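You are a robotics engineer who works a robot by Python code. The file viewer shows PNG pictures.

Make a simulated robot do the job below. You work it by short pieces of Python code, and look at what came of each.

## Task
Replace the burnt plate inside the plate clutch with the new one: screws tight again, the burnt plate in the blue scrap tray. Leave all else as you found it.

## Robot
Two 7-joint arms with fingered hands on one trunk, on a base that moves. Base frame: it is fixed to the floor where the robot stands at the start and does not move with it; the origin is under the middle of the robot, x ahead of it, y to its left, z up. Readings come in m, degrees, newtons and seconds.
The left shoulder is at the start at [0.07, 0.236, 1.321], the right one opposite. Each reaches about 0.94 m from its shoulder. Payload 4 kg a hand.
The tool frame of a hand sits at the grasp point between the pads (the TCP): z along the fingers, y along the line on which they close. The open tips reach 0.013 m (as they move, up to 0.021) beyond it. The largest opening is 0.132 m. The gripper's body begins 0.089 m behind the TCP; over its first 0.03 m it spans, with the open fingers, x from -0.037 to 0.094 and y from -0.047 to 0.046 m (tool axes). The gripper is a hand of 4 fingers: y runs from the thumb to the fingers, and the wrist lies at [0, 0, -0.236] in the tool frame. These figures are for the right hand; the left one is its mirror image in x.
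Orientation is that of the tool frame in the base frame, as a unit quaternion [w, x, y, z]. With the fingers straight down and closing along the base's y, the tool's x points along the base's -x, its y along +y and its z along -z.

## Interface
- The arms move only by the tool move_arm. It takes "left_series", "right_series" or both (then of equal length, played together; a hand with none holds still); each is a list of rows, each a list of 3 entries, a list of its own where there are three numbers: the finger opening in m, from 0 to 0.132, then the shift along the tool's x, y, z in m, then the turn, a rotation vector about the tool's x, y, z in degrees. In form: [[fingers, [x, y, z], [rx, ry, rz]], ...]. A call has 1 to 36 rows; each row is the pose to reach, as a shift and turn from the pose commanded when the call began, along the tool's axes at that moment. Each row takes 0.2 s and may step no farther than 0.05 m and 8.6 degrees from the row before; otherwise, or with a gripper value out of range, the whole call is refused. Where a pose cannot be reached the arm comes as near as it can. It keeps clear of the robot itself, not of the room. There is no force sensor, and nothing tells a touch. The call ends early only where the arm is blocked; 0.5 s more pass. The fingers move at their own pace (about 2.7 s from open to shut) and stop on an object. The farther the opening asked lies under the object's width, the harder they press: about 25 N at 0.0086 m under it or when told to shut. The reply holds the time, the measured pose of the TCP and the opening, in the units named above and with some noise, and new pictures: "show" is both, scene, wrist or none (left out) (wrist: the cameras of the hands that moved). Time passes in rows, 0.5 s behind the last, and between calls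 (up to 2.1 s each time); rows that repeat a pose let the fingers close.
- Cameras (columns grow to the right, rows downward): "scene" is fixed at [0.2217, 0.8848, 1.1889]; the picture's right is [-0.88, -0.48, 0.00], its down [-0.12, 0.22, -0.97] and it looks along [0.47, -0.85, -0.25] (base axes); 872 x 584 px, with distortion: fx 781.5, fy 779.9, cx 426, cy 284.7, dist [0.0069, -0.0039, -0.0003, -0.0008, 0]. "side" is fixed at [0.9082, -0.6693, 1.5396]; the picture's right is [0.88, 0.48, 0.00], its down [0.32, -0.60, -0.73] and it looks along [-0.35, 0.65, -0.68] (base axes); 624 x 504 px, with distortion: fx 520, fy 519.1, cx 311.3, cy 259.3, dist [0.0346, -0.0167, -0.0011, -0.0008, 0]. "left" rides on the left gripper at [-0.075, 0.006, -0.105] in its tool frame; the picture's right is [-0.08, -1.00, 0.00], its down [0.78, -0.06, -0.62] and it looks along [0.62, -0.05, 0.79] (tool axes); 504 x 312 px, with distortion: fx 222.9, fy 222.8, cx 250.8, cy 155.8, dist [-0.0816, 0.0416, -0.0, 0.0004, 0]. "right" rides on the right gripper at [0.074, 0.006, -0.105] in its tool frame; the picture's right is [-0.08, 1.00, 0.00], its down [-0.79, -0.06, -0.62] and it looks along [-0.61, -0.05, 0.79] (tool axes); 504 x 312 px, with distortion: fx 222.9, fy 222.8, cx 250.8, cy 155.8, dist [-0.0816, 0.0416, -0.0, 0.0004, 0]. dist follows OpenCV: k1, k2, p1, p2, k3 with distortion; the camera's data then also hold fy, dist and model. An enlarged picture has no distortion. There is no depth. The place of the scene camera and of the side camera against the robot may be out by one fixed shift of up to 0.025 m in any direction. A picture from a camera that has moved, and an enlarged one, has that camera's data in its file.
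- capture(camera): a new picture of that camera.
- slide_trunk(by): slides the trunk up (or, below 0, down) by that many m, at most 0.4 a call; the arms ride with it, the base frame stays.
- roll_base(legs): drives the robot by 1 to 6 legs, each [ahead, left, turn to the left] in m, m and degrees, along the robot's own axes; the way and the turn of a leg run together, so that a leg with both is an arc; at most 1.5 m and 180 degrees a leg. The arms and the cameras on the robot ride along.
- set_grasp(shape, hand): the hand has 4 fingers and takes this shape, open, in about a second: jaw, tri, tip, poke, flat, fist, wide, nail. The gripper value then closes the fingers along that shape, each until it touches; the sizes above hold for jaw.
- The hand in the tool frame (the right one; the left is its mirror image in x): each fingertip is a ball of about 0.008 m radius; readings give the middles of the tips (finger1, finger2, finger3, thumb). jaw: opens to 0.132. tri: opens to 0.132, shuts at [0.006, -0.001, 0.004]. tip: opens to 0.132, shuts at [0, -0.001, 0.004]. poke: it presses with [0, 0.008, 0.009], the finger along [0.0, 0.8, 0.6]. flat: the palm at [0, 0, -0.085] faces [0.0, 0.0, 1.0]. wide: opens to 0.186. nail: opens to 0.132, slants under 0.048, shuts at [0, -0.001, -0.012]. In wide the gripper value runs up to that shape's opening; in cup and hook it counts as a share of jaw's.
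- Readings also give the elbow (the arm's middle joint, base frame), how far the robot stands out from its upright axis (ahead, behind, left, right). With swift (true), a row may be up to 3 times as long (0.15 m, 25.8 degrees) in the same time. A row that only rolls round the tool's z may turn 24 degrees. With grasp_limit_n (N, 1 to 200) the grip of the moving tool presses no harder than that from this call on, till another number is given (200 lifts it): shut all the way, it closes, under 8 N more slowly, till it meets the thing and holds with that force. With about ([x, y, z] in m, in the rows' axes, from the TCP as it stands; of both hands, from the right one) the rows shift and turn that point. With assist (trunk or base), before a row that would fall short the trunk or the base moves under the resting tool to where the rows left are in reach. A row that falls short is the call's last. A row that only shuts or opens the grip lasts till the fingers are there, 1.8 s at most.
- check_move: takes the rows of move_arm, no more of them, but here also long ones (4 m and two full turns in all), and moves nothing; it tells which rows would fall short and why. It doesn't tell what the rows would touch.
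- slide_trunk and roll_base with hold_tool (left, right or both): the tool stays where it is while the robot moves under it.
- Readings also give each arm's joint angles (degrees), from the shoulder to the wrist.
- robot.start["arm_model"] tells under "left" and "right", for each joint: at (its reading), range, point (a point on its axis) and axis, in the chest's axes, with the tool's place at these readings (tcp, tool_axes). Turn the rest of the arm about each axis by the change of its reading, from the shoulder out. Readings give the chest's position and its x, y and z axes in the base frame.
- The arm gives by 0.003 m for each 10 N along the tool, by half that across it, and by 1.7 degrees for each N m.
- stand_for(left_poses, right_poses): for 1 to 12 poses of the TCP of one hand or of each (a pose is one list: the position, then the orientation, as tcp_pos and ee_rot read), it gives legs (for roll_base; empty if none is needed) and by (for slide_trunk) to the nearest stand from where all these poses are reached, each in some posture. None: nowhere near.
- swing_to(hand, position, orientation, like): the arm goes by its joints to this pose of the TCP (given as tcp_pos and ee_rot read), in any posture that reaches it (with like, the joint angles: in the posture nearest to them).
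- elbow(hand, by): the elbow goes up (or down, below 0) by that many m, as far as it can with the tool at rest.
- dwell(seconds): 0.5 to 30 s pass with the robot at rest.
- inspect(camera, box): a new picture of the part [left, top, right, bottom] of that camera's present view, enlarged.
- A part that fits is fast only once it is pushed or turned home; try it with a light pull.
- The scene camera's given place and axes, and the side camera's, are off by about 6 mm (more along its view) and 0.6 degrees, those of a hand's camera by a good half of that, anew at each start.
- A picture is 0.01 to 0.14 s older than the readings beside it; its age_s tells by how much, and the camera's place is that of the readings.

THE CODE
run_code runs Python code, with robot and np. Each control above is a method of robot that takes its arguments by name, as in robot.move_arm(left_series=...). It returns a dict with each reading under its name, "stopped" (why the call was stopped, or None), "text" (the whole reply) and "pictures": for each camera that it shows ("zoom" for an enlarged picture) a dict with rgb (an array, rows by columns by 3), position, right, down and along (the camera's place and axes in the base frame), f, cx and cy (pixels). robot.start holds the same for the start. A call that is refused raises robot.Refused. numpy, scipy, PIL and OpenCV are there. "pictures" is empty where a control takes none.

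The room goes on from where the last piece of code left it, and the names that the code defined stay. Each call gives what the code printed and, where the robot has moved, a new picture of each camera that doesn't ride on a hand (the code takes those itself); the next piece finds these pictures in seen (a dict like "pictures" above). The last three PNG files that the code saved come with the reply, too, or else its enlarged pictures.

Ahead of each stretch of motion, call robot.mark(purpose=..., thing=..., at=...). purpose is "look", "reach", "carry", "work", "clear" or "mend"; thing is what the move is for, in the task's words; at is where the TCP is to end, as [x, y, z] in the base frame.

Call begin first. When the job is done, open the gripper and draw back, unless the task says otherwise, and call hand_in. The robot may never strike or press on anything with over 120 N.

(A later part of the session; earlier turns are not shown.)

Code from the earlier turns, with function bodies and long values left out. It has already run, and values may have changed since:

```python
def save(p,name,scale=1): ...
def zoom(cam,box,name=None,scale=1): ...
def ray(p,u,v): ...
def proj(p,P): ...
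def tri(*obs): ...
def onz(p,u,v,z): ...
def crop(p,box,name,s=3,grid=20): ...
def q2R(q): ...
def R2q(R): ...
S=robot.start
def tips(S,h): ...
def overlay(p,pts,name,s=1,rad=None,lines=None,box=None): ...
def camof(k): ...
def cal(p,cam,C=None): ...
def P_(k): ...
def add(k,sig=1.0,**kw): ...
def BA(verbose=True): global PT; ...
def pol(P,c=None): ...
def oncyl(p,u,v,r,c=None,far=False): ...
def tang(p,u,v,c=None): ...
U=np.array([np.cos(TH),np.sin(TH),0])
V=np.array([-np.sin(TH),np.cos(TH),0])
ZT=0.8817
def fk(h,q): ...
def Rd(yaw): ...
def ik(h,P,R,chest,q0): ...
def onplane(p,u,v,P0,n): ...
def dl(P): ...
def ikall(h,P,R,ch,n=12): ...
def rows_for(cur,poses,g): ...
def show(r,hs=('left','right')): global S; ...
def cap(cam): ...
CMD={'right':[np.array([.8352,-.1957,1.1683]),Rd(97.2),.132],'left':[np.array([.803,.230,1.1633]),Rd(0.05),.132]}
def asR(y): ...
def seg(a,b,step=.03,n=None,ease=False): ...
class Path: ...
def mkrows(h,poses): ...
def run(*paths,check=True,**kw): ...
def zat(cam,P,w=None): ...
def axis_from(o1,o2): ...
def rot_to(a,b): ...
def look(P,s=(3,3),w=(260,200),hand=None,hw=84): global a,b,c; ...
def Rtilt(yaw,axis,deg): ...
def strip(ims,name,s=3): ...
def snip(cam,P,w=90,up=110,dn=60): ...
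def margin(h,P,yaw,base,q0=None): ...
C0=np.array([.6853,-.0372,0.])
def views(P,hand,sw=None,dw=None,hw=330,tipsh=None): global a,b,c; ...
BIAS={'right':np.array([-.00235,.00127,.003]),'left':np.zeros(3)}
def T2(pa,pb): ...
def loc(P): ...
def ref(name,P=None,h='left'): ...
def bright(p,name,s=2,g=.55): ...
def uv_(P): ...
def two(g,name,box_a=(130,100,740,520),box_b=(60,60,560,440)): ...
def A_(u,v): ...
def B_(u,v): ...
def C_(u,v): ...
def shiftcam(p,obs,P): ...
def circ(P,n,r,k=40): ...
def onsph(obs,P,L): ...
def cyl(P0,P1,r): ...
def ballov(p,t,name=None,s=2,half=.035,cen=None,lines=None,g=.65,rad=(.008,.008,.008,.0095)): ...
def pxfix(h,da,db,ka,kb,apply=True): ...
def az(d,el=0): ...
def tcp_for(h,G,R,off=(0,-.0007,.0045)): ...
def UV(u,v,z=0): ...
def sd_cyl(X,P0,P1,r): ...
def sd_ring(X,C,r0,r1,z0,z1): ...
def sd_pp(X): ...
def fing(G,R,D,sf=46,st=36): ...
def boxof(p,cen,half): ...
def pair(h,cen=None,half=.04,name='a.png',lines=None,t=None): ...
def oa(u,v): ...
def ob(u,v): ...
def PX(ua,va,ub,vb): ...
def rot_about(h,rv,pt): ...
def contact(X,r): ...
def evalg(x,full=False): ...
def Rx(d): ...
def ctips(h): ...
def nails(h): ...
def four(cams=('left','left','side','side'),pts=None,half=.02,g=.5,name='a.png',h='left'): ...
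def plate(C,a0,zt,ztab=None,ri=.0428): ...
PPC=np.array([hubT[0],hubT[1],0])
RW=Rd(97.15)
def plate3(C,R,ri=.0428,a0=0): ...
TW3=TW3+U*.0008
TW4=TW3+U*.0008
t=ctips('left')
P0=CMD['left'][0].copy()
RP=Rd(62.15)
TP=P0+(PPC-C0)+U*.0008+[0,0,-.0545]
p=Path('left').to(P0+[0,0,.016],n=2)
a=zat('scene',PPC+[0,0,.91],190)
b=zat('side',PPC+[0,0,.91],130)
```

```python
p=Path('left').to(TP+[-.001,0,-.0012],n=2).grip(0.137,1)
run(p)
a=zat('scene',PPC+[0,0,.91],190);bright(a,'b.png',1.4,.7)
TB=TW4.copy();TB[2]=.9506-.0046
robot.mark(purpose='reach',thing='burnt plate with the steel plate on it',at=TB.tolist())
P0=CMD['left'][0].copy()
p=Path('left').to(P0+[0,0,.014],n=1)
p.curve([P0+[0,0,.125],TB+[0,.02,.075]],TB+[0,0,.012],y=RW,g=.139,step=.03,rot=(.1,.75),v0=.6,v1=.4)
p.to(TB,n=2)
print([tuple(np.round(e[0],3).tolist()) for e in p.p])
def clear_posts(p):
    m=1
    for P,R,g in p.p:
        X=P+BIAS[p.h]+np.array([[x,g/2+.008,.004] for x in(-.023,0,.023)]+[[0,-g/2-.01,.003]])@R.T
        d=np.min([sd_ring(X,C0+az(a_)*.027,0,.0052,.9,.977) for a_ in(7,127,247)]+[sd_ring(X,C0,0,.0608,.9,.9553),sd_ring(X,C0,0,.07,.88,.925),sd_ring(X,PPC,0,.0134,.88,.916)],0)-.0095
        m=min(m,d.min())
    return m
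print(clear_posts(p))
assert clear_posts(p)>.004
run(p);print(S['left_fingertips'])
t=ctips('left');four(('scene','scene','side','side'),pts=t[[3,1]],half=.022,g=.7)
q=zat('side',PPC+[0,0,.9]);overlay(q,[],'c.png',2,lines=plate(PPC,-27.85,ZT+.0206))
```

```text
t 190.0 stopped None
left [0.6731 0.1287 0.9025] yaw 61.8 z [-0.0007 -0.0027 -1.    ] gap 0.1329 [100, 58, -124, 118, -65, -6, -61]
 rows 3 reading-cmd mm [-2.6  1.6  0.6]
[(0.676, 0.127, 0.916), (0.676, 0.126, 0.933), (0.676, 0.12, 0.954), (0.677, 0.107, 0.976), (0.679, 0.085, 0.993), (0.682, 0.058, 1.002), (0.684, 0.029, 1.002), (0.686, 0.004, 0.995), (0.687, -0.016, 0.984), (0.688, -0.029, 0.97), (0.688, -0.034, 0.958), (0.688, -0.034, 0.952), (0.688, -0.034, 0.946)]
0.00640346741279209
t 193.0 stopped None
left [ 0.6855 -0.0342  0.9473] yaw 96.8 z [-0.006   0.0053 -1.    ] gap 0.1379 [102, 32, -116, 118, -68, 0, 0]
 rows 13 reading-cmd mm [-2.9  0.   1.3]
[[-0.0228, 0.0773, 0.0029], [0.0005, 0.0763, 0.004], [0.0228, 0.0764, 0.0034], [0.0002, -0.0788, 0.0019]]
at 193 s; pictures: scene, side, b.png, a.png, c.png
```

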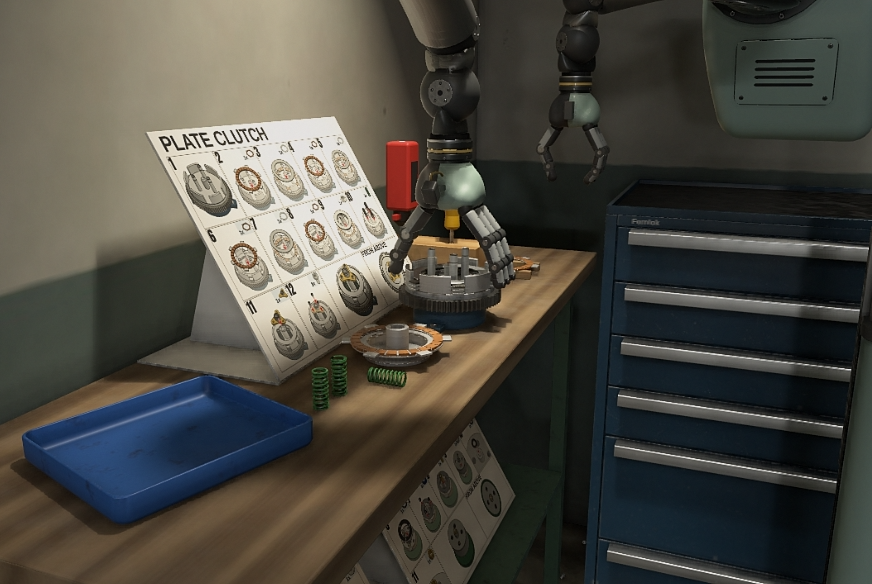

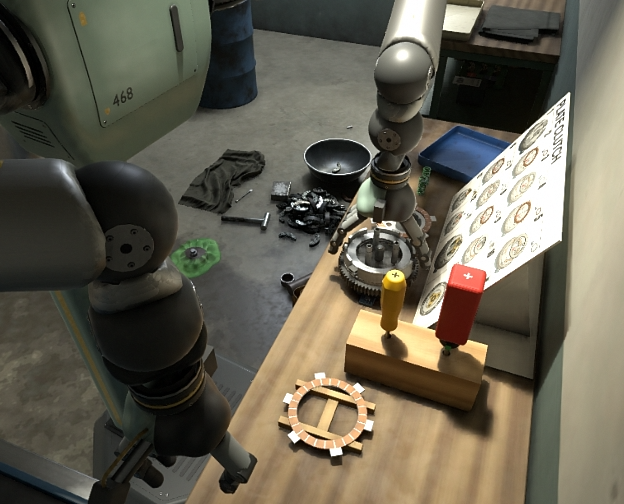

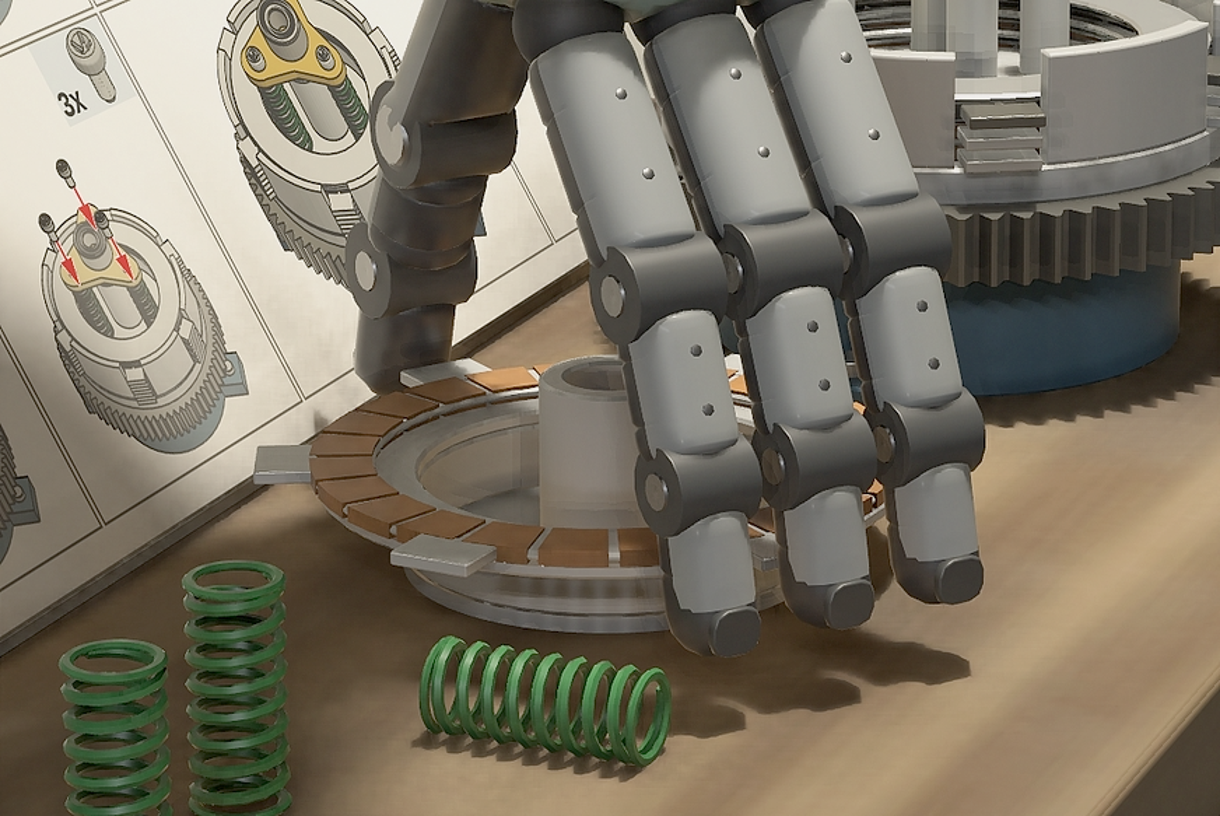

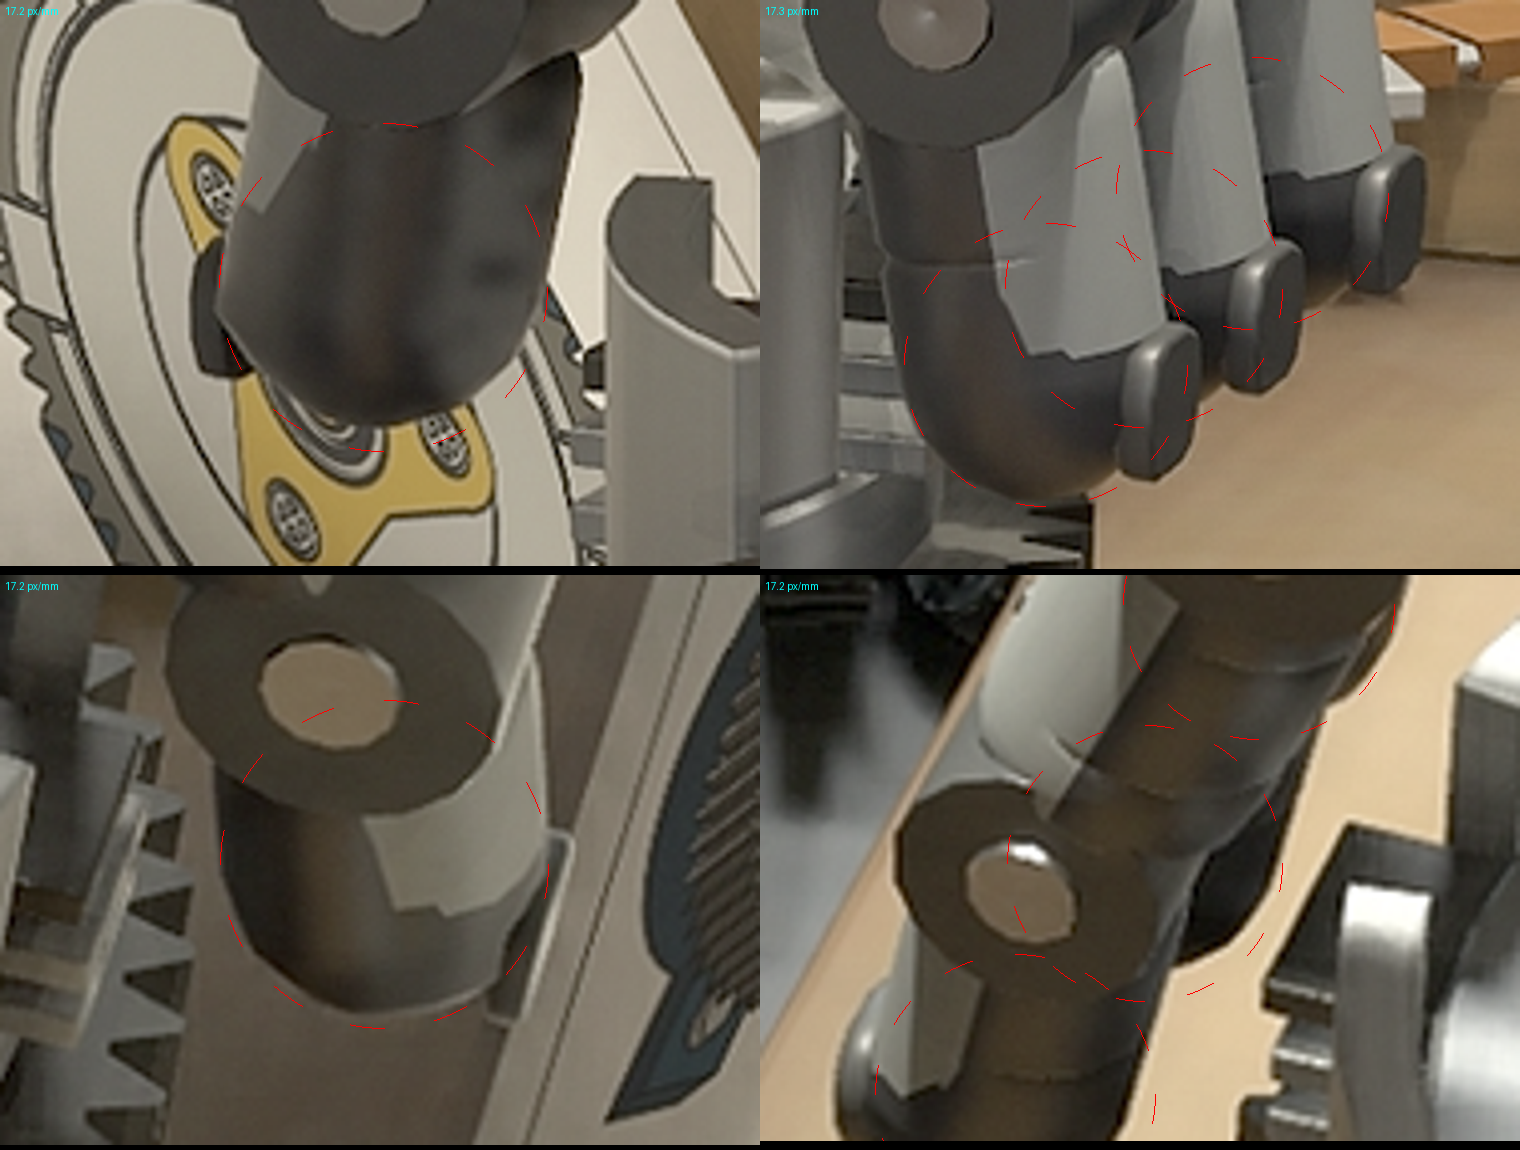

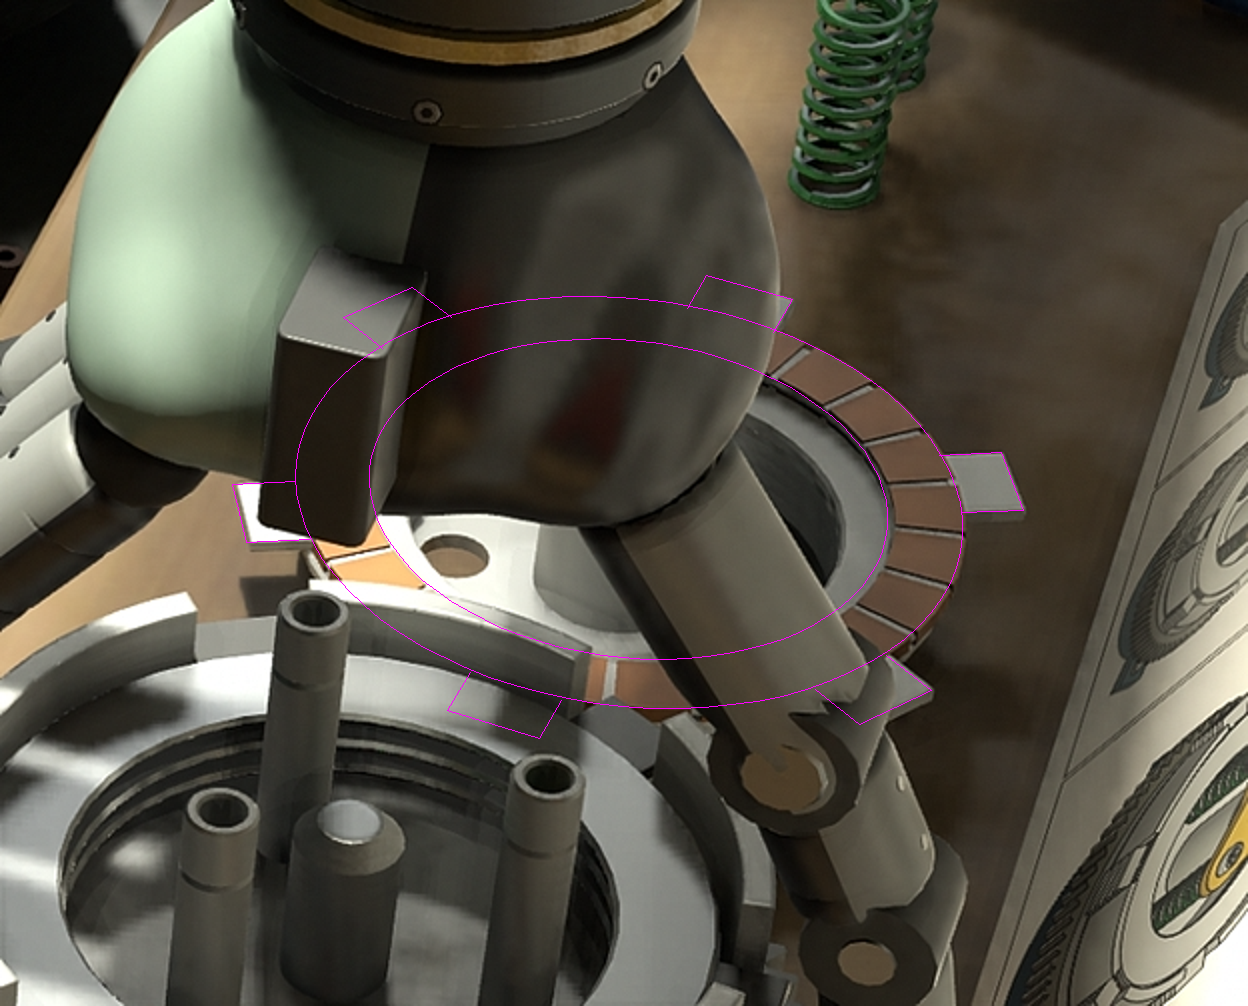

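```python
TB2=TB-V*.0007+[0,0,-.0005]
p=Path('left').to(TB2,g=.133,n=1).grip(0.119,5)
run(p,grasp_limit_n=9);print(S['left_fingertips'])
t=ctips('left');four(('scene','scene','side','side'),pts=t[[3,1]],half=.022,g=.7)
p=Path('left').by(U*.0004+[0,0,.001],n=1).by([0,0,.007],n=3)
run(p);print(S['left_fingertips'])
a=zat('scene',C0+[0,0,.95],170);b=zat('side',C0+[0,0,.95],130);bright(a,'b.png',1.7,.7);bright(b,'c.png',2,.7)
```

```text
t 195.1 stopped None
left [ 0.6852 -0.0345  0.9474] yaw 96.8 z [-0.0017  0.0042 -1.    ] gap 0.1218 [102, 32, -116, 118, -68, -1, 0]
 rows 6 reading-cmd mm [-3.3  0.4  1.9]
[[-0.0234, 0.0636, 0.0069], [-0.0001, 0.0693, 0.0054], [0.0225, 0.0637, 0.0074], [-0.0001, -0.0686, 0.0049]]
t 196.4 stopped None
left [ 0.6863 -0.0353  0.9541] yaw 97.0 z [-0.0058  0.0025 -1.    ] gap 0.1201 [102, 33, -116, 118, -68, 0, 0]
 rows 4 reading-cmd mm [-2.5 -0.4  0.6]
[[-0.0227, 0.0641, 0.0061], [0.0002, 0.0692, 0.0047], [0.0226, 0.0651, 0.0066], [-0.0005, -0.0689, 0.0041]]
at 196 s; pictures: scene, side, a.png, b.png, c.png
```

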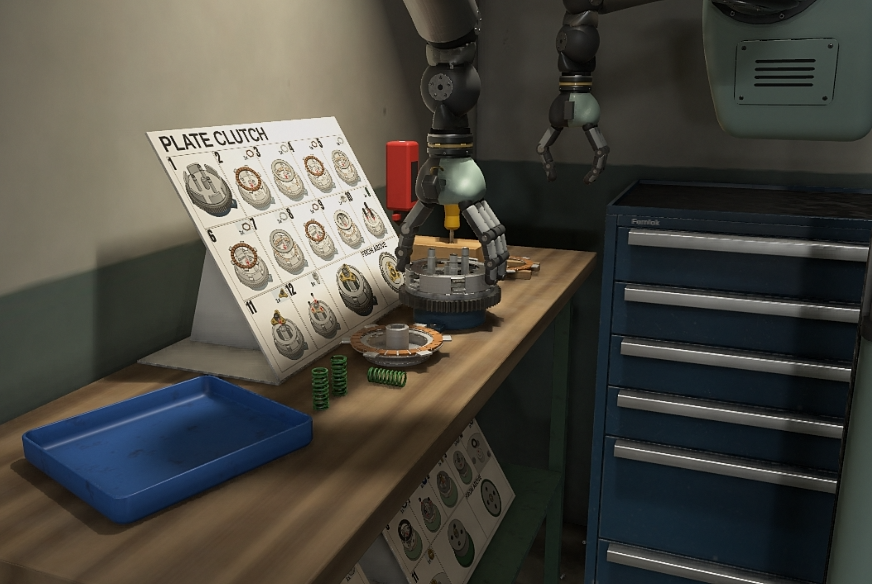

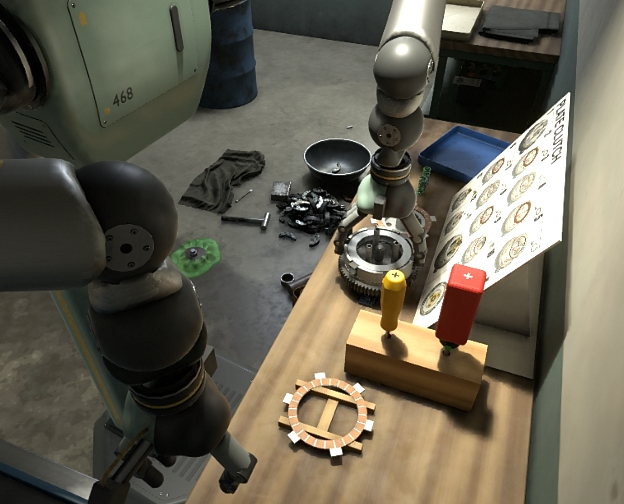

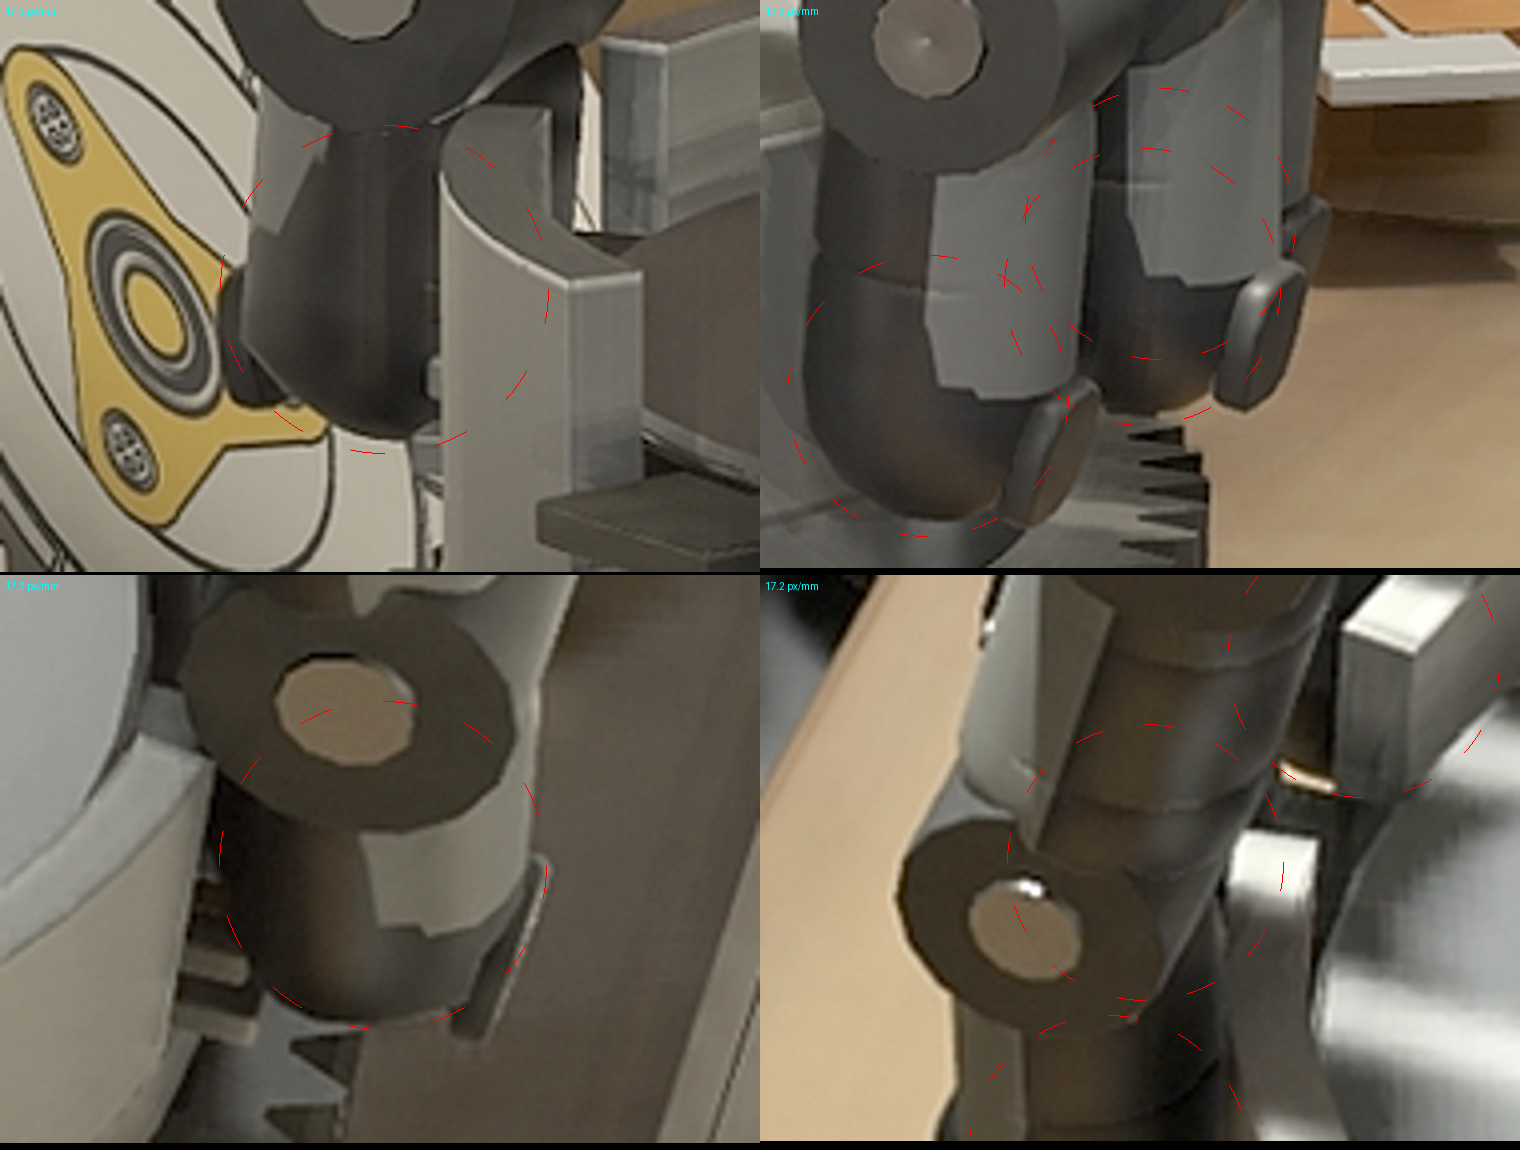

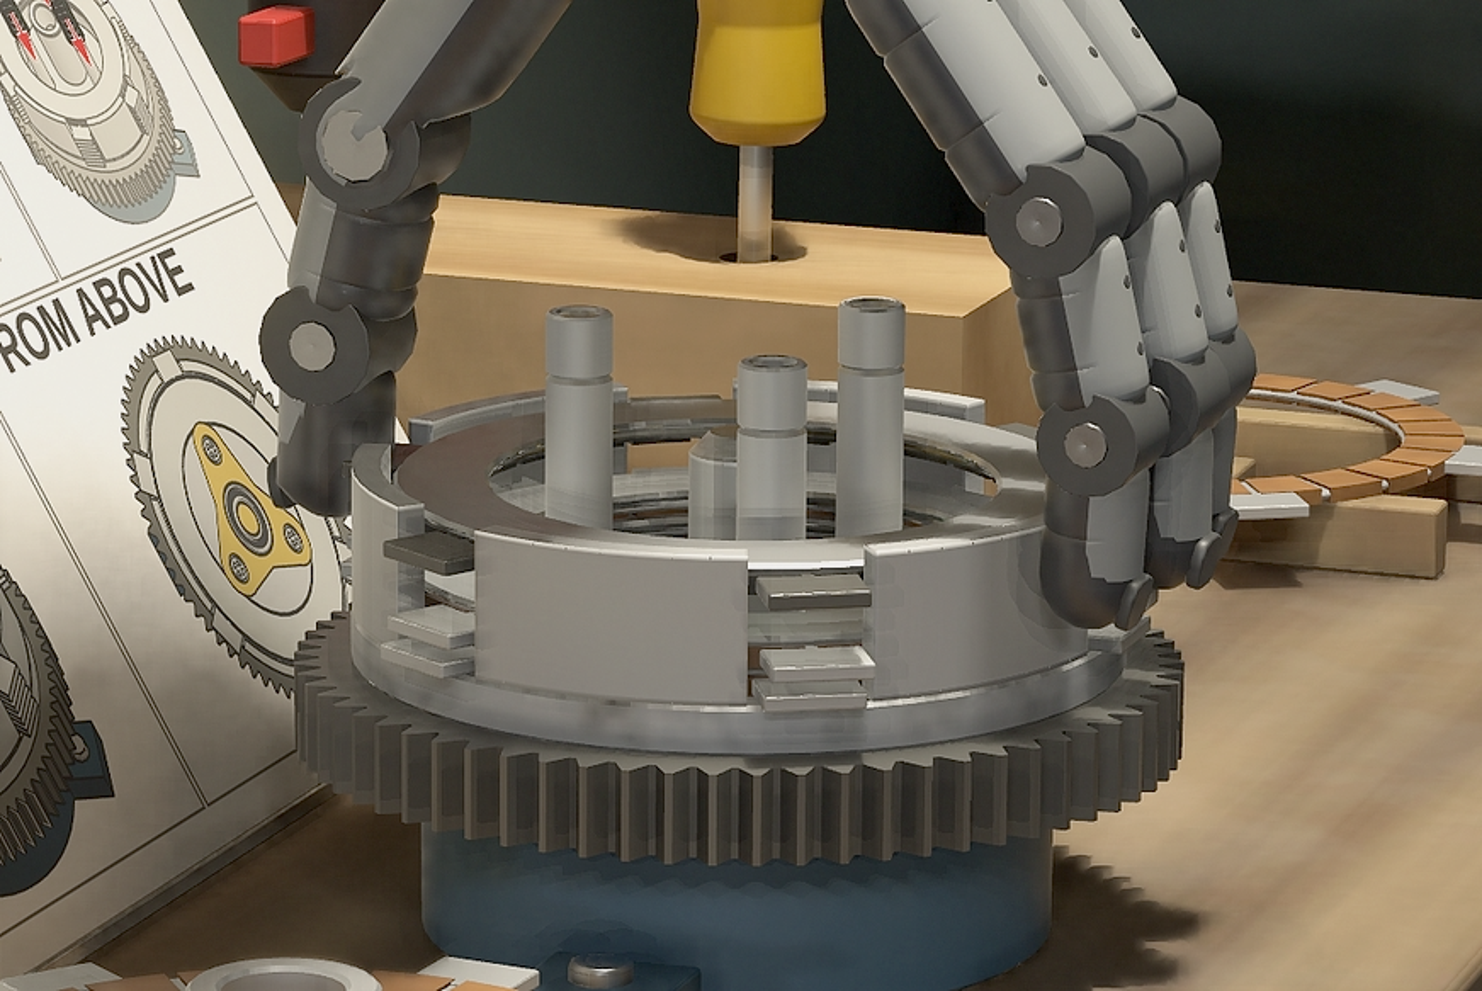

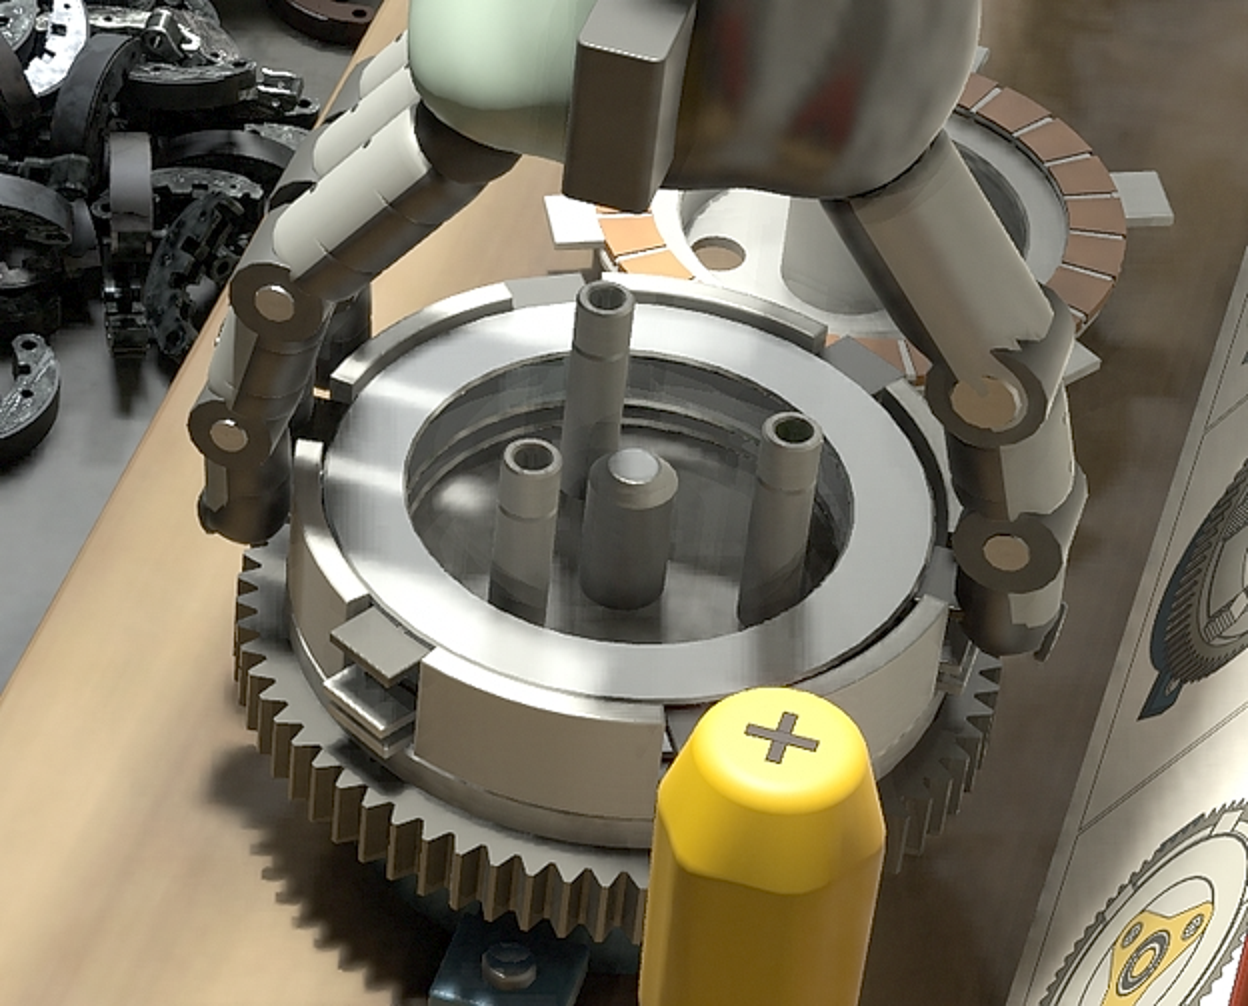

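```python
p=Path('left').by([0,0,.008],n=3)
run(p);print(S['left_fingertips'])
a=zat('scene',C0+[0,0,.95],170);b=zat('side',C0+[0,0,.95],130);bright(a,'b.png',1.7,.7);bright(b,'c.png',2,.7)
```

```text
t 197.5 stopped None
left [ 0.6857 -0.0357  0.9624] yaw 96.8 z [-0.003   0.0027 -1.    ] gap 0.1188 [103, 33, -115, 119, -69, 1, 1]
 rows 3 reading-cmd mm [-3.1 -0.8  0.9]
[[-0.0237, 0.0668, 0.0065], [0.0002, 0.0699, 0.0055], [0.0234, 0.0674, 0.0051], [-0.0005, -0.0689, 0.0041]]
at 198 s; pictures: scene, side, b.png, c.png
```

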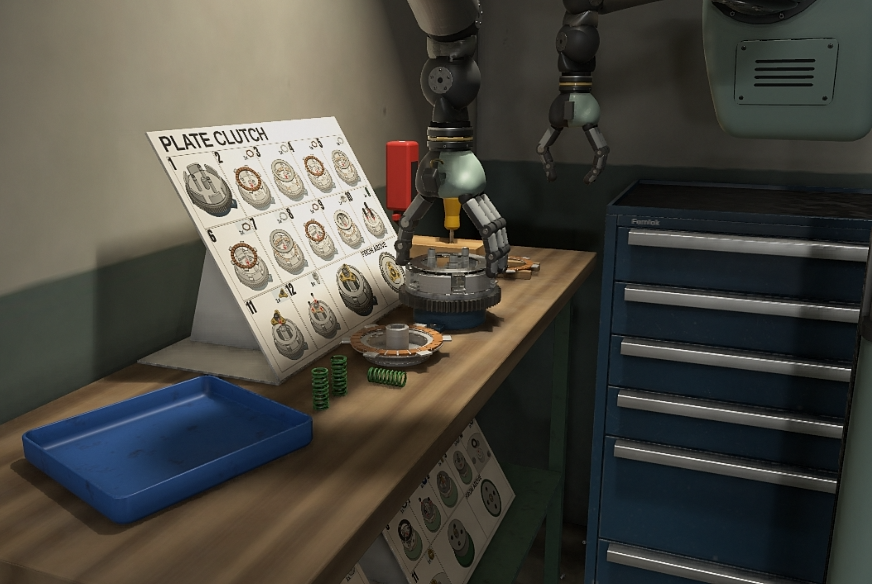

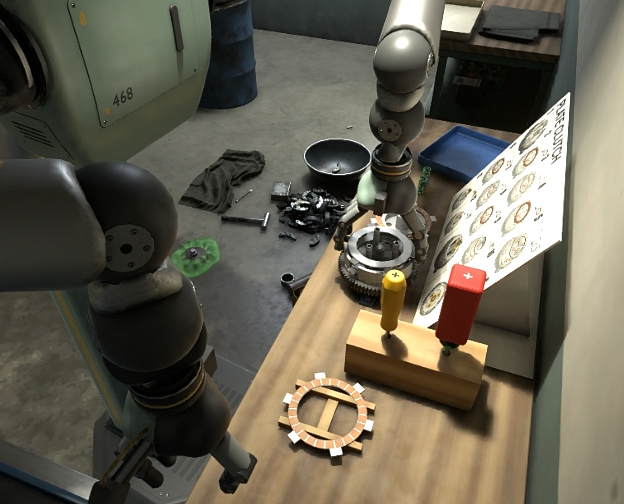

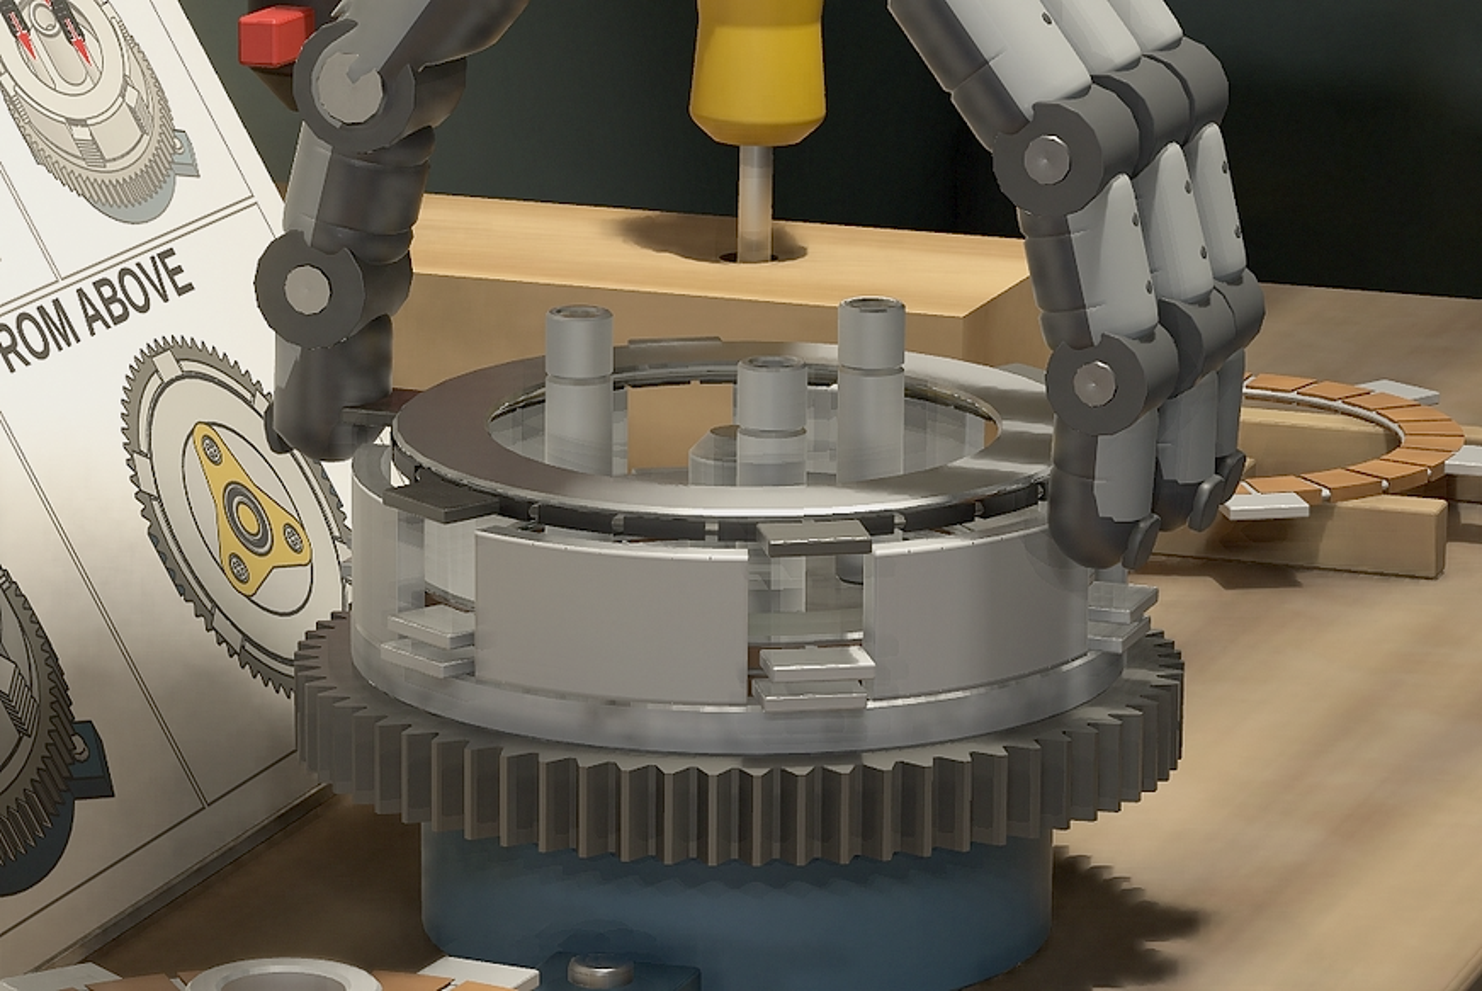

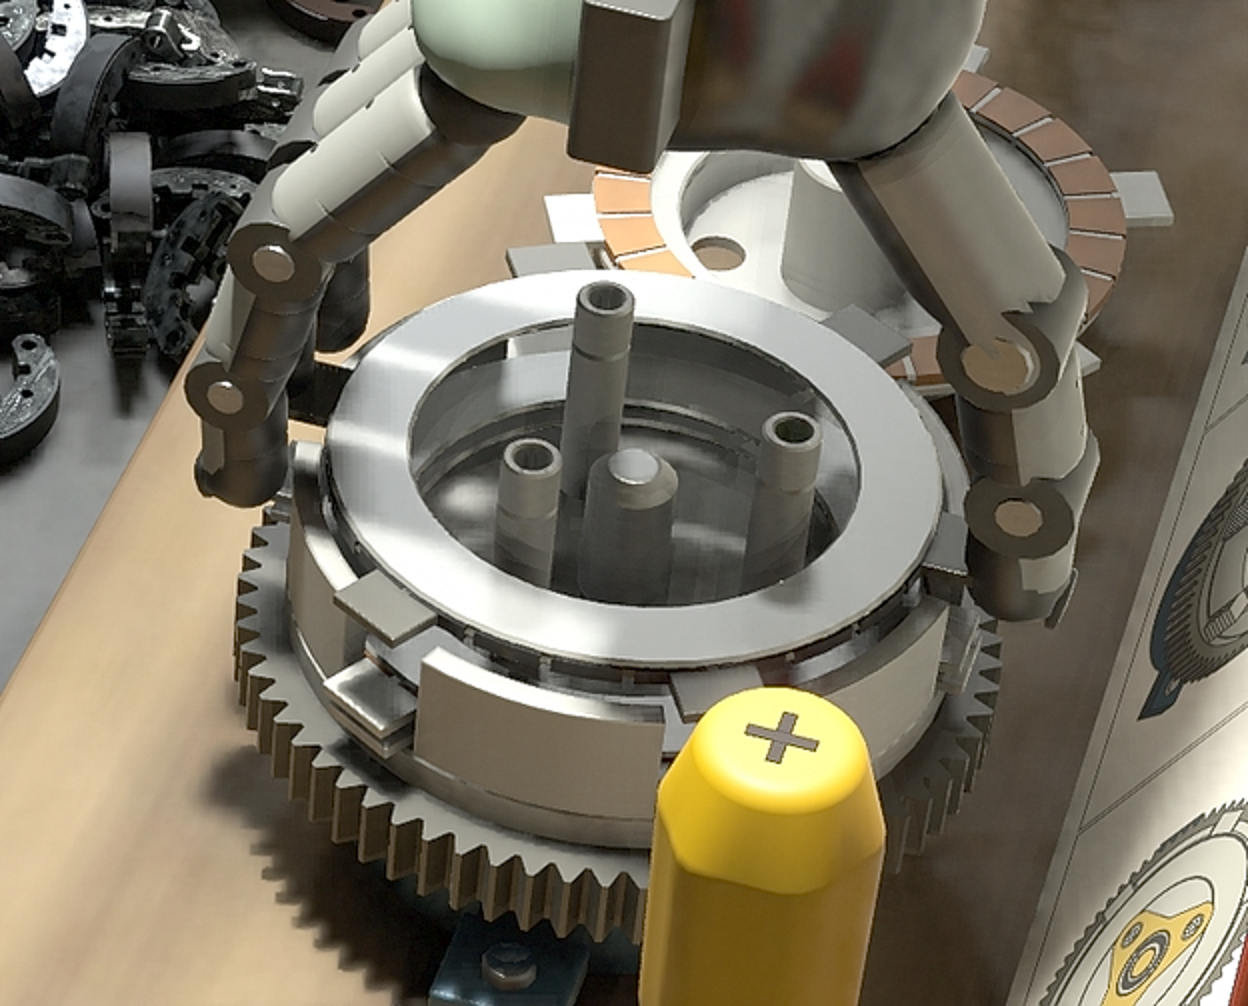

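```python
P0=CMD['left'][0].copy()
TP2=TP+[-.001,0,0];TP2[2]=.9063
p=Path('left').to(P0+[0,0,.014],n=2)
p.curve([P0+[0,0,.038],TP2+[0,-.005,.10]],TP2+[0,0,.003],y=RP,step=.017,rot=(.2,.8),v0=.5,v1=.3)
p.to(TP2,n=1)
print([tuple(np.round(e[0],3).tolist()) for e in p.p])
robot.mark(purpose='carry',thing='burnt plate with the steel plate, onto the parked plate',at=TP2.tolist())
run(p);print(S['left_fingertips'])
a=zat('scene',PPC+[0,0,.91],190);b=zat('side',C0+[0,0.04,.93],150);bright(a,'b.png',1.7,.7);bright(b,'c.png',2.3,.7)
```

```text
[(0.689, -0.035, 0.968), (0.689, -0.035, 0.976), (0.689, -0.031, 0.982), (0.688, -0.023, 0.986), (0.687, -0.012, 0.989), (0.686, 0.001, 0.99), (0.685, 0.015, 0.991), (0.683, 0.03, 0.99), (0.682, 0.045, 0.988), (0.681, 0.061, 0.984), (0.68, 0.076, 0.978), (0.679, 0.089, 0.971), (0.678, 0.102, 0.962), (0.677, 0.111, 0.952), (0.676, 0.119, 0.941), (0.676, 0.123, 0.931), (0.676, 0.126, 0.922), (0.676, 0.127, 0.914), (0.676, 0.127, 0.909), (0.676, 0.127, 0.906)]
t 202.0 stopped None
left [0.6737 0.1269 0.9093] yaw 62.2 z [-0.0031  0.0051 -1.    ] gap 0.1193 [101, 58, -124, 118, -65, -6, -60]
 rows 20 reading-cmd mm [-2.  -0.2  3. ]
[[-0.0229, 0.0682, 0.0058], [-0.0005, 0.0712, 0.004], [0.0224, 0.0671, 0.0054], [-0.0004, -0.0712, 0.0022]]
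at 202 s; pictures: scene, side, b.png, c.png
```

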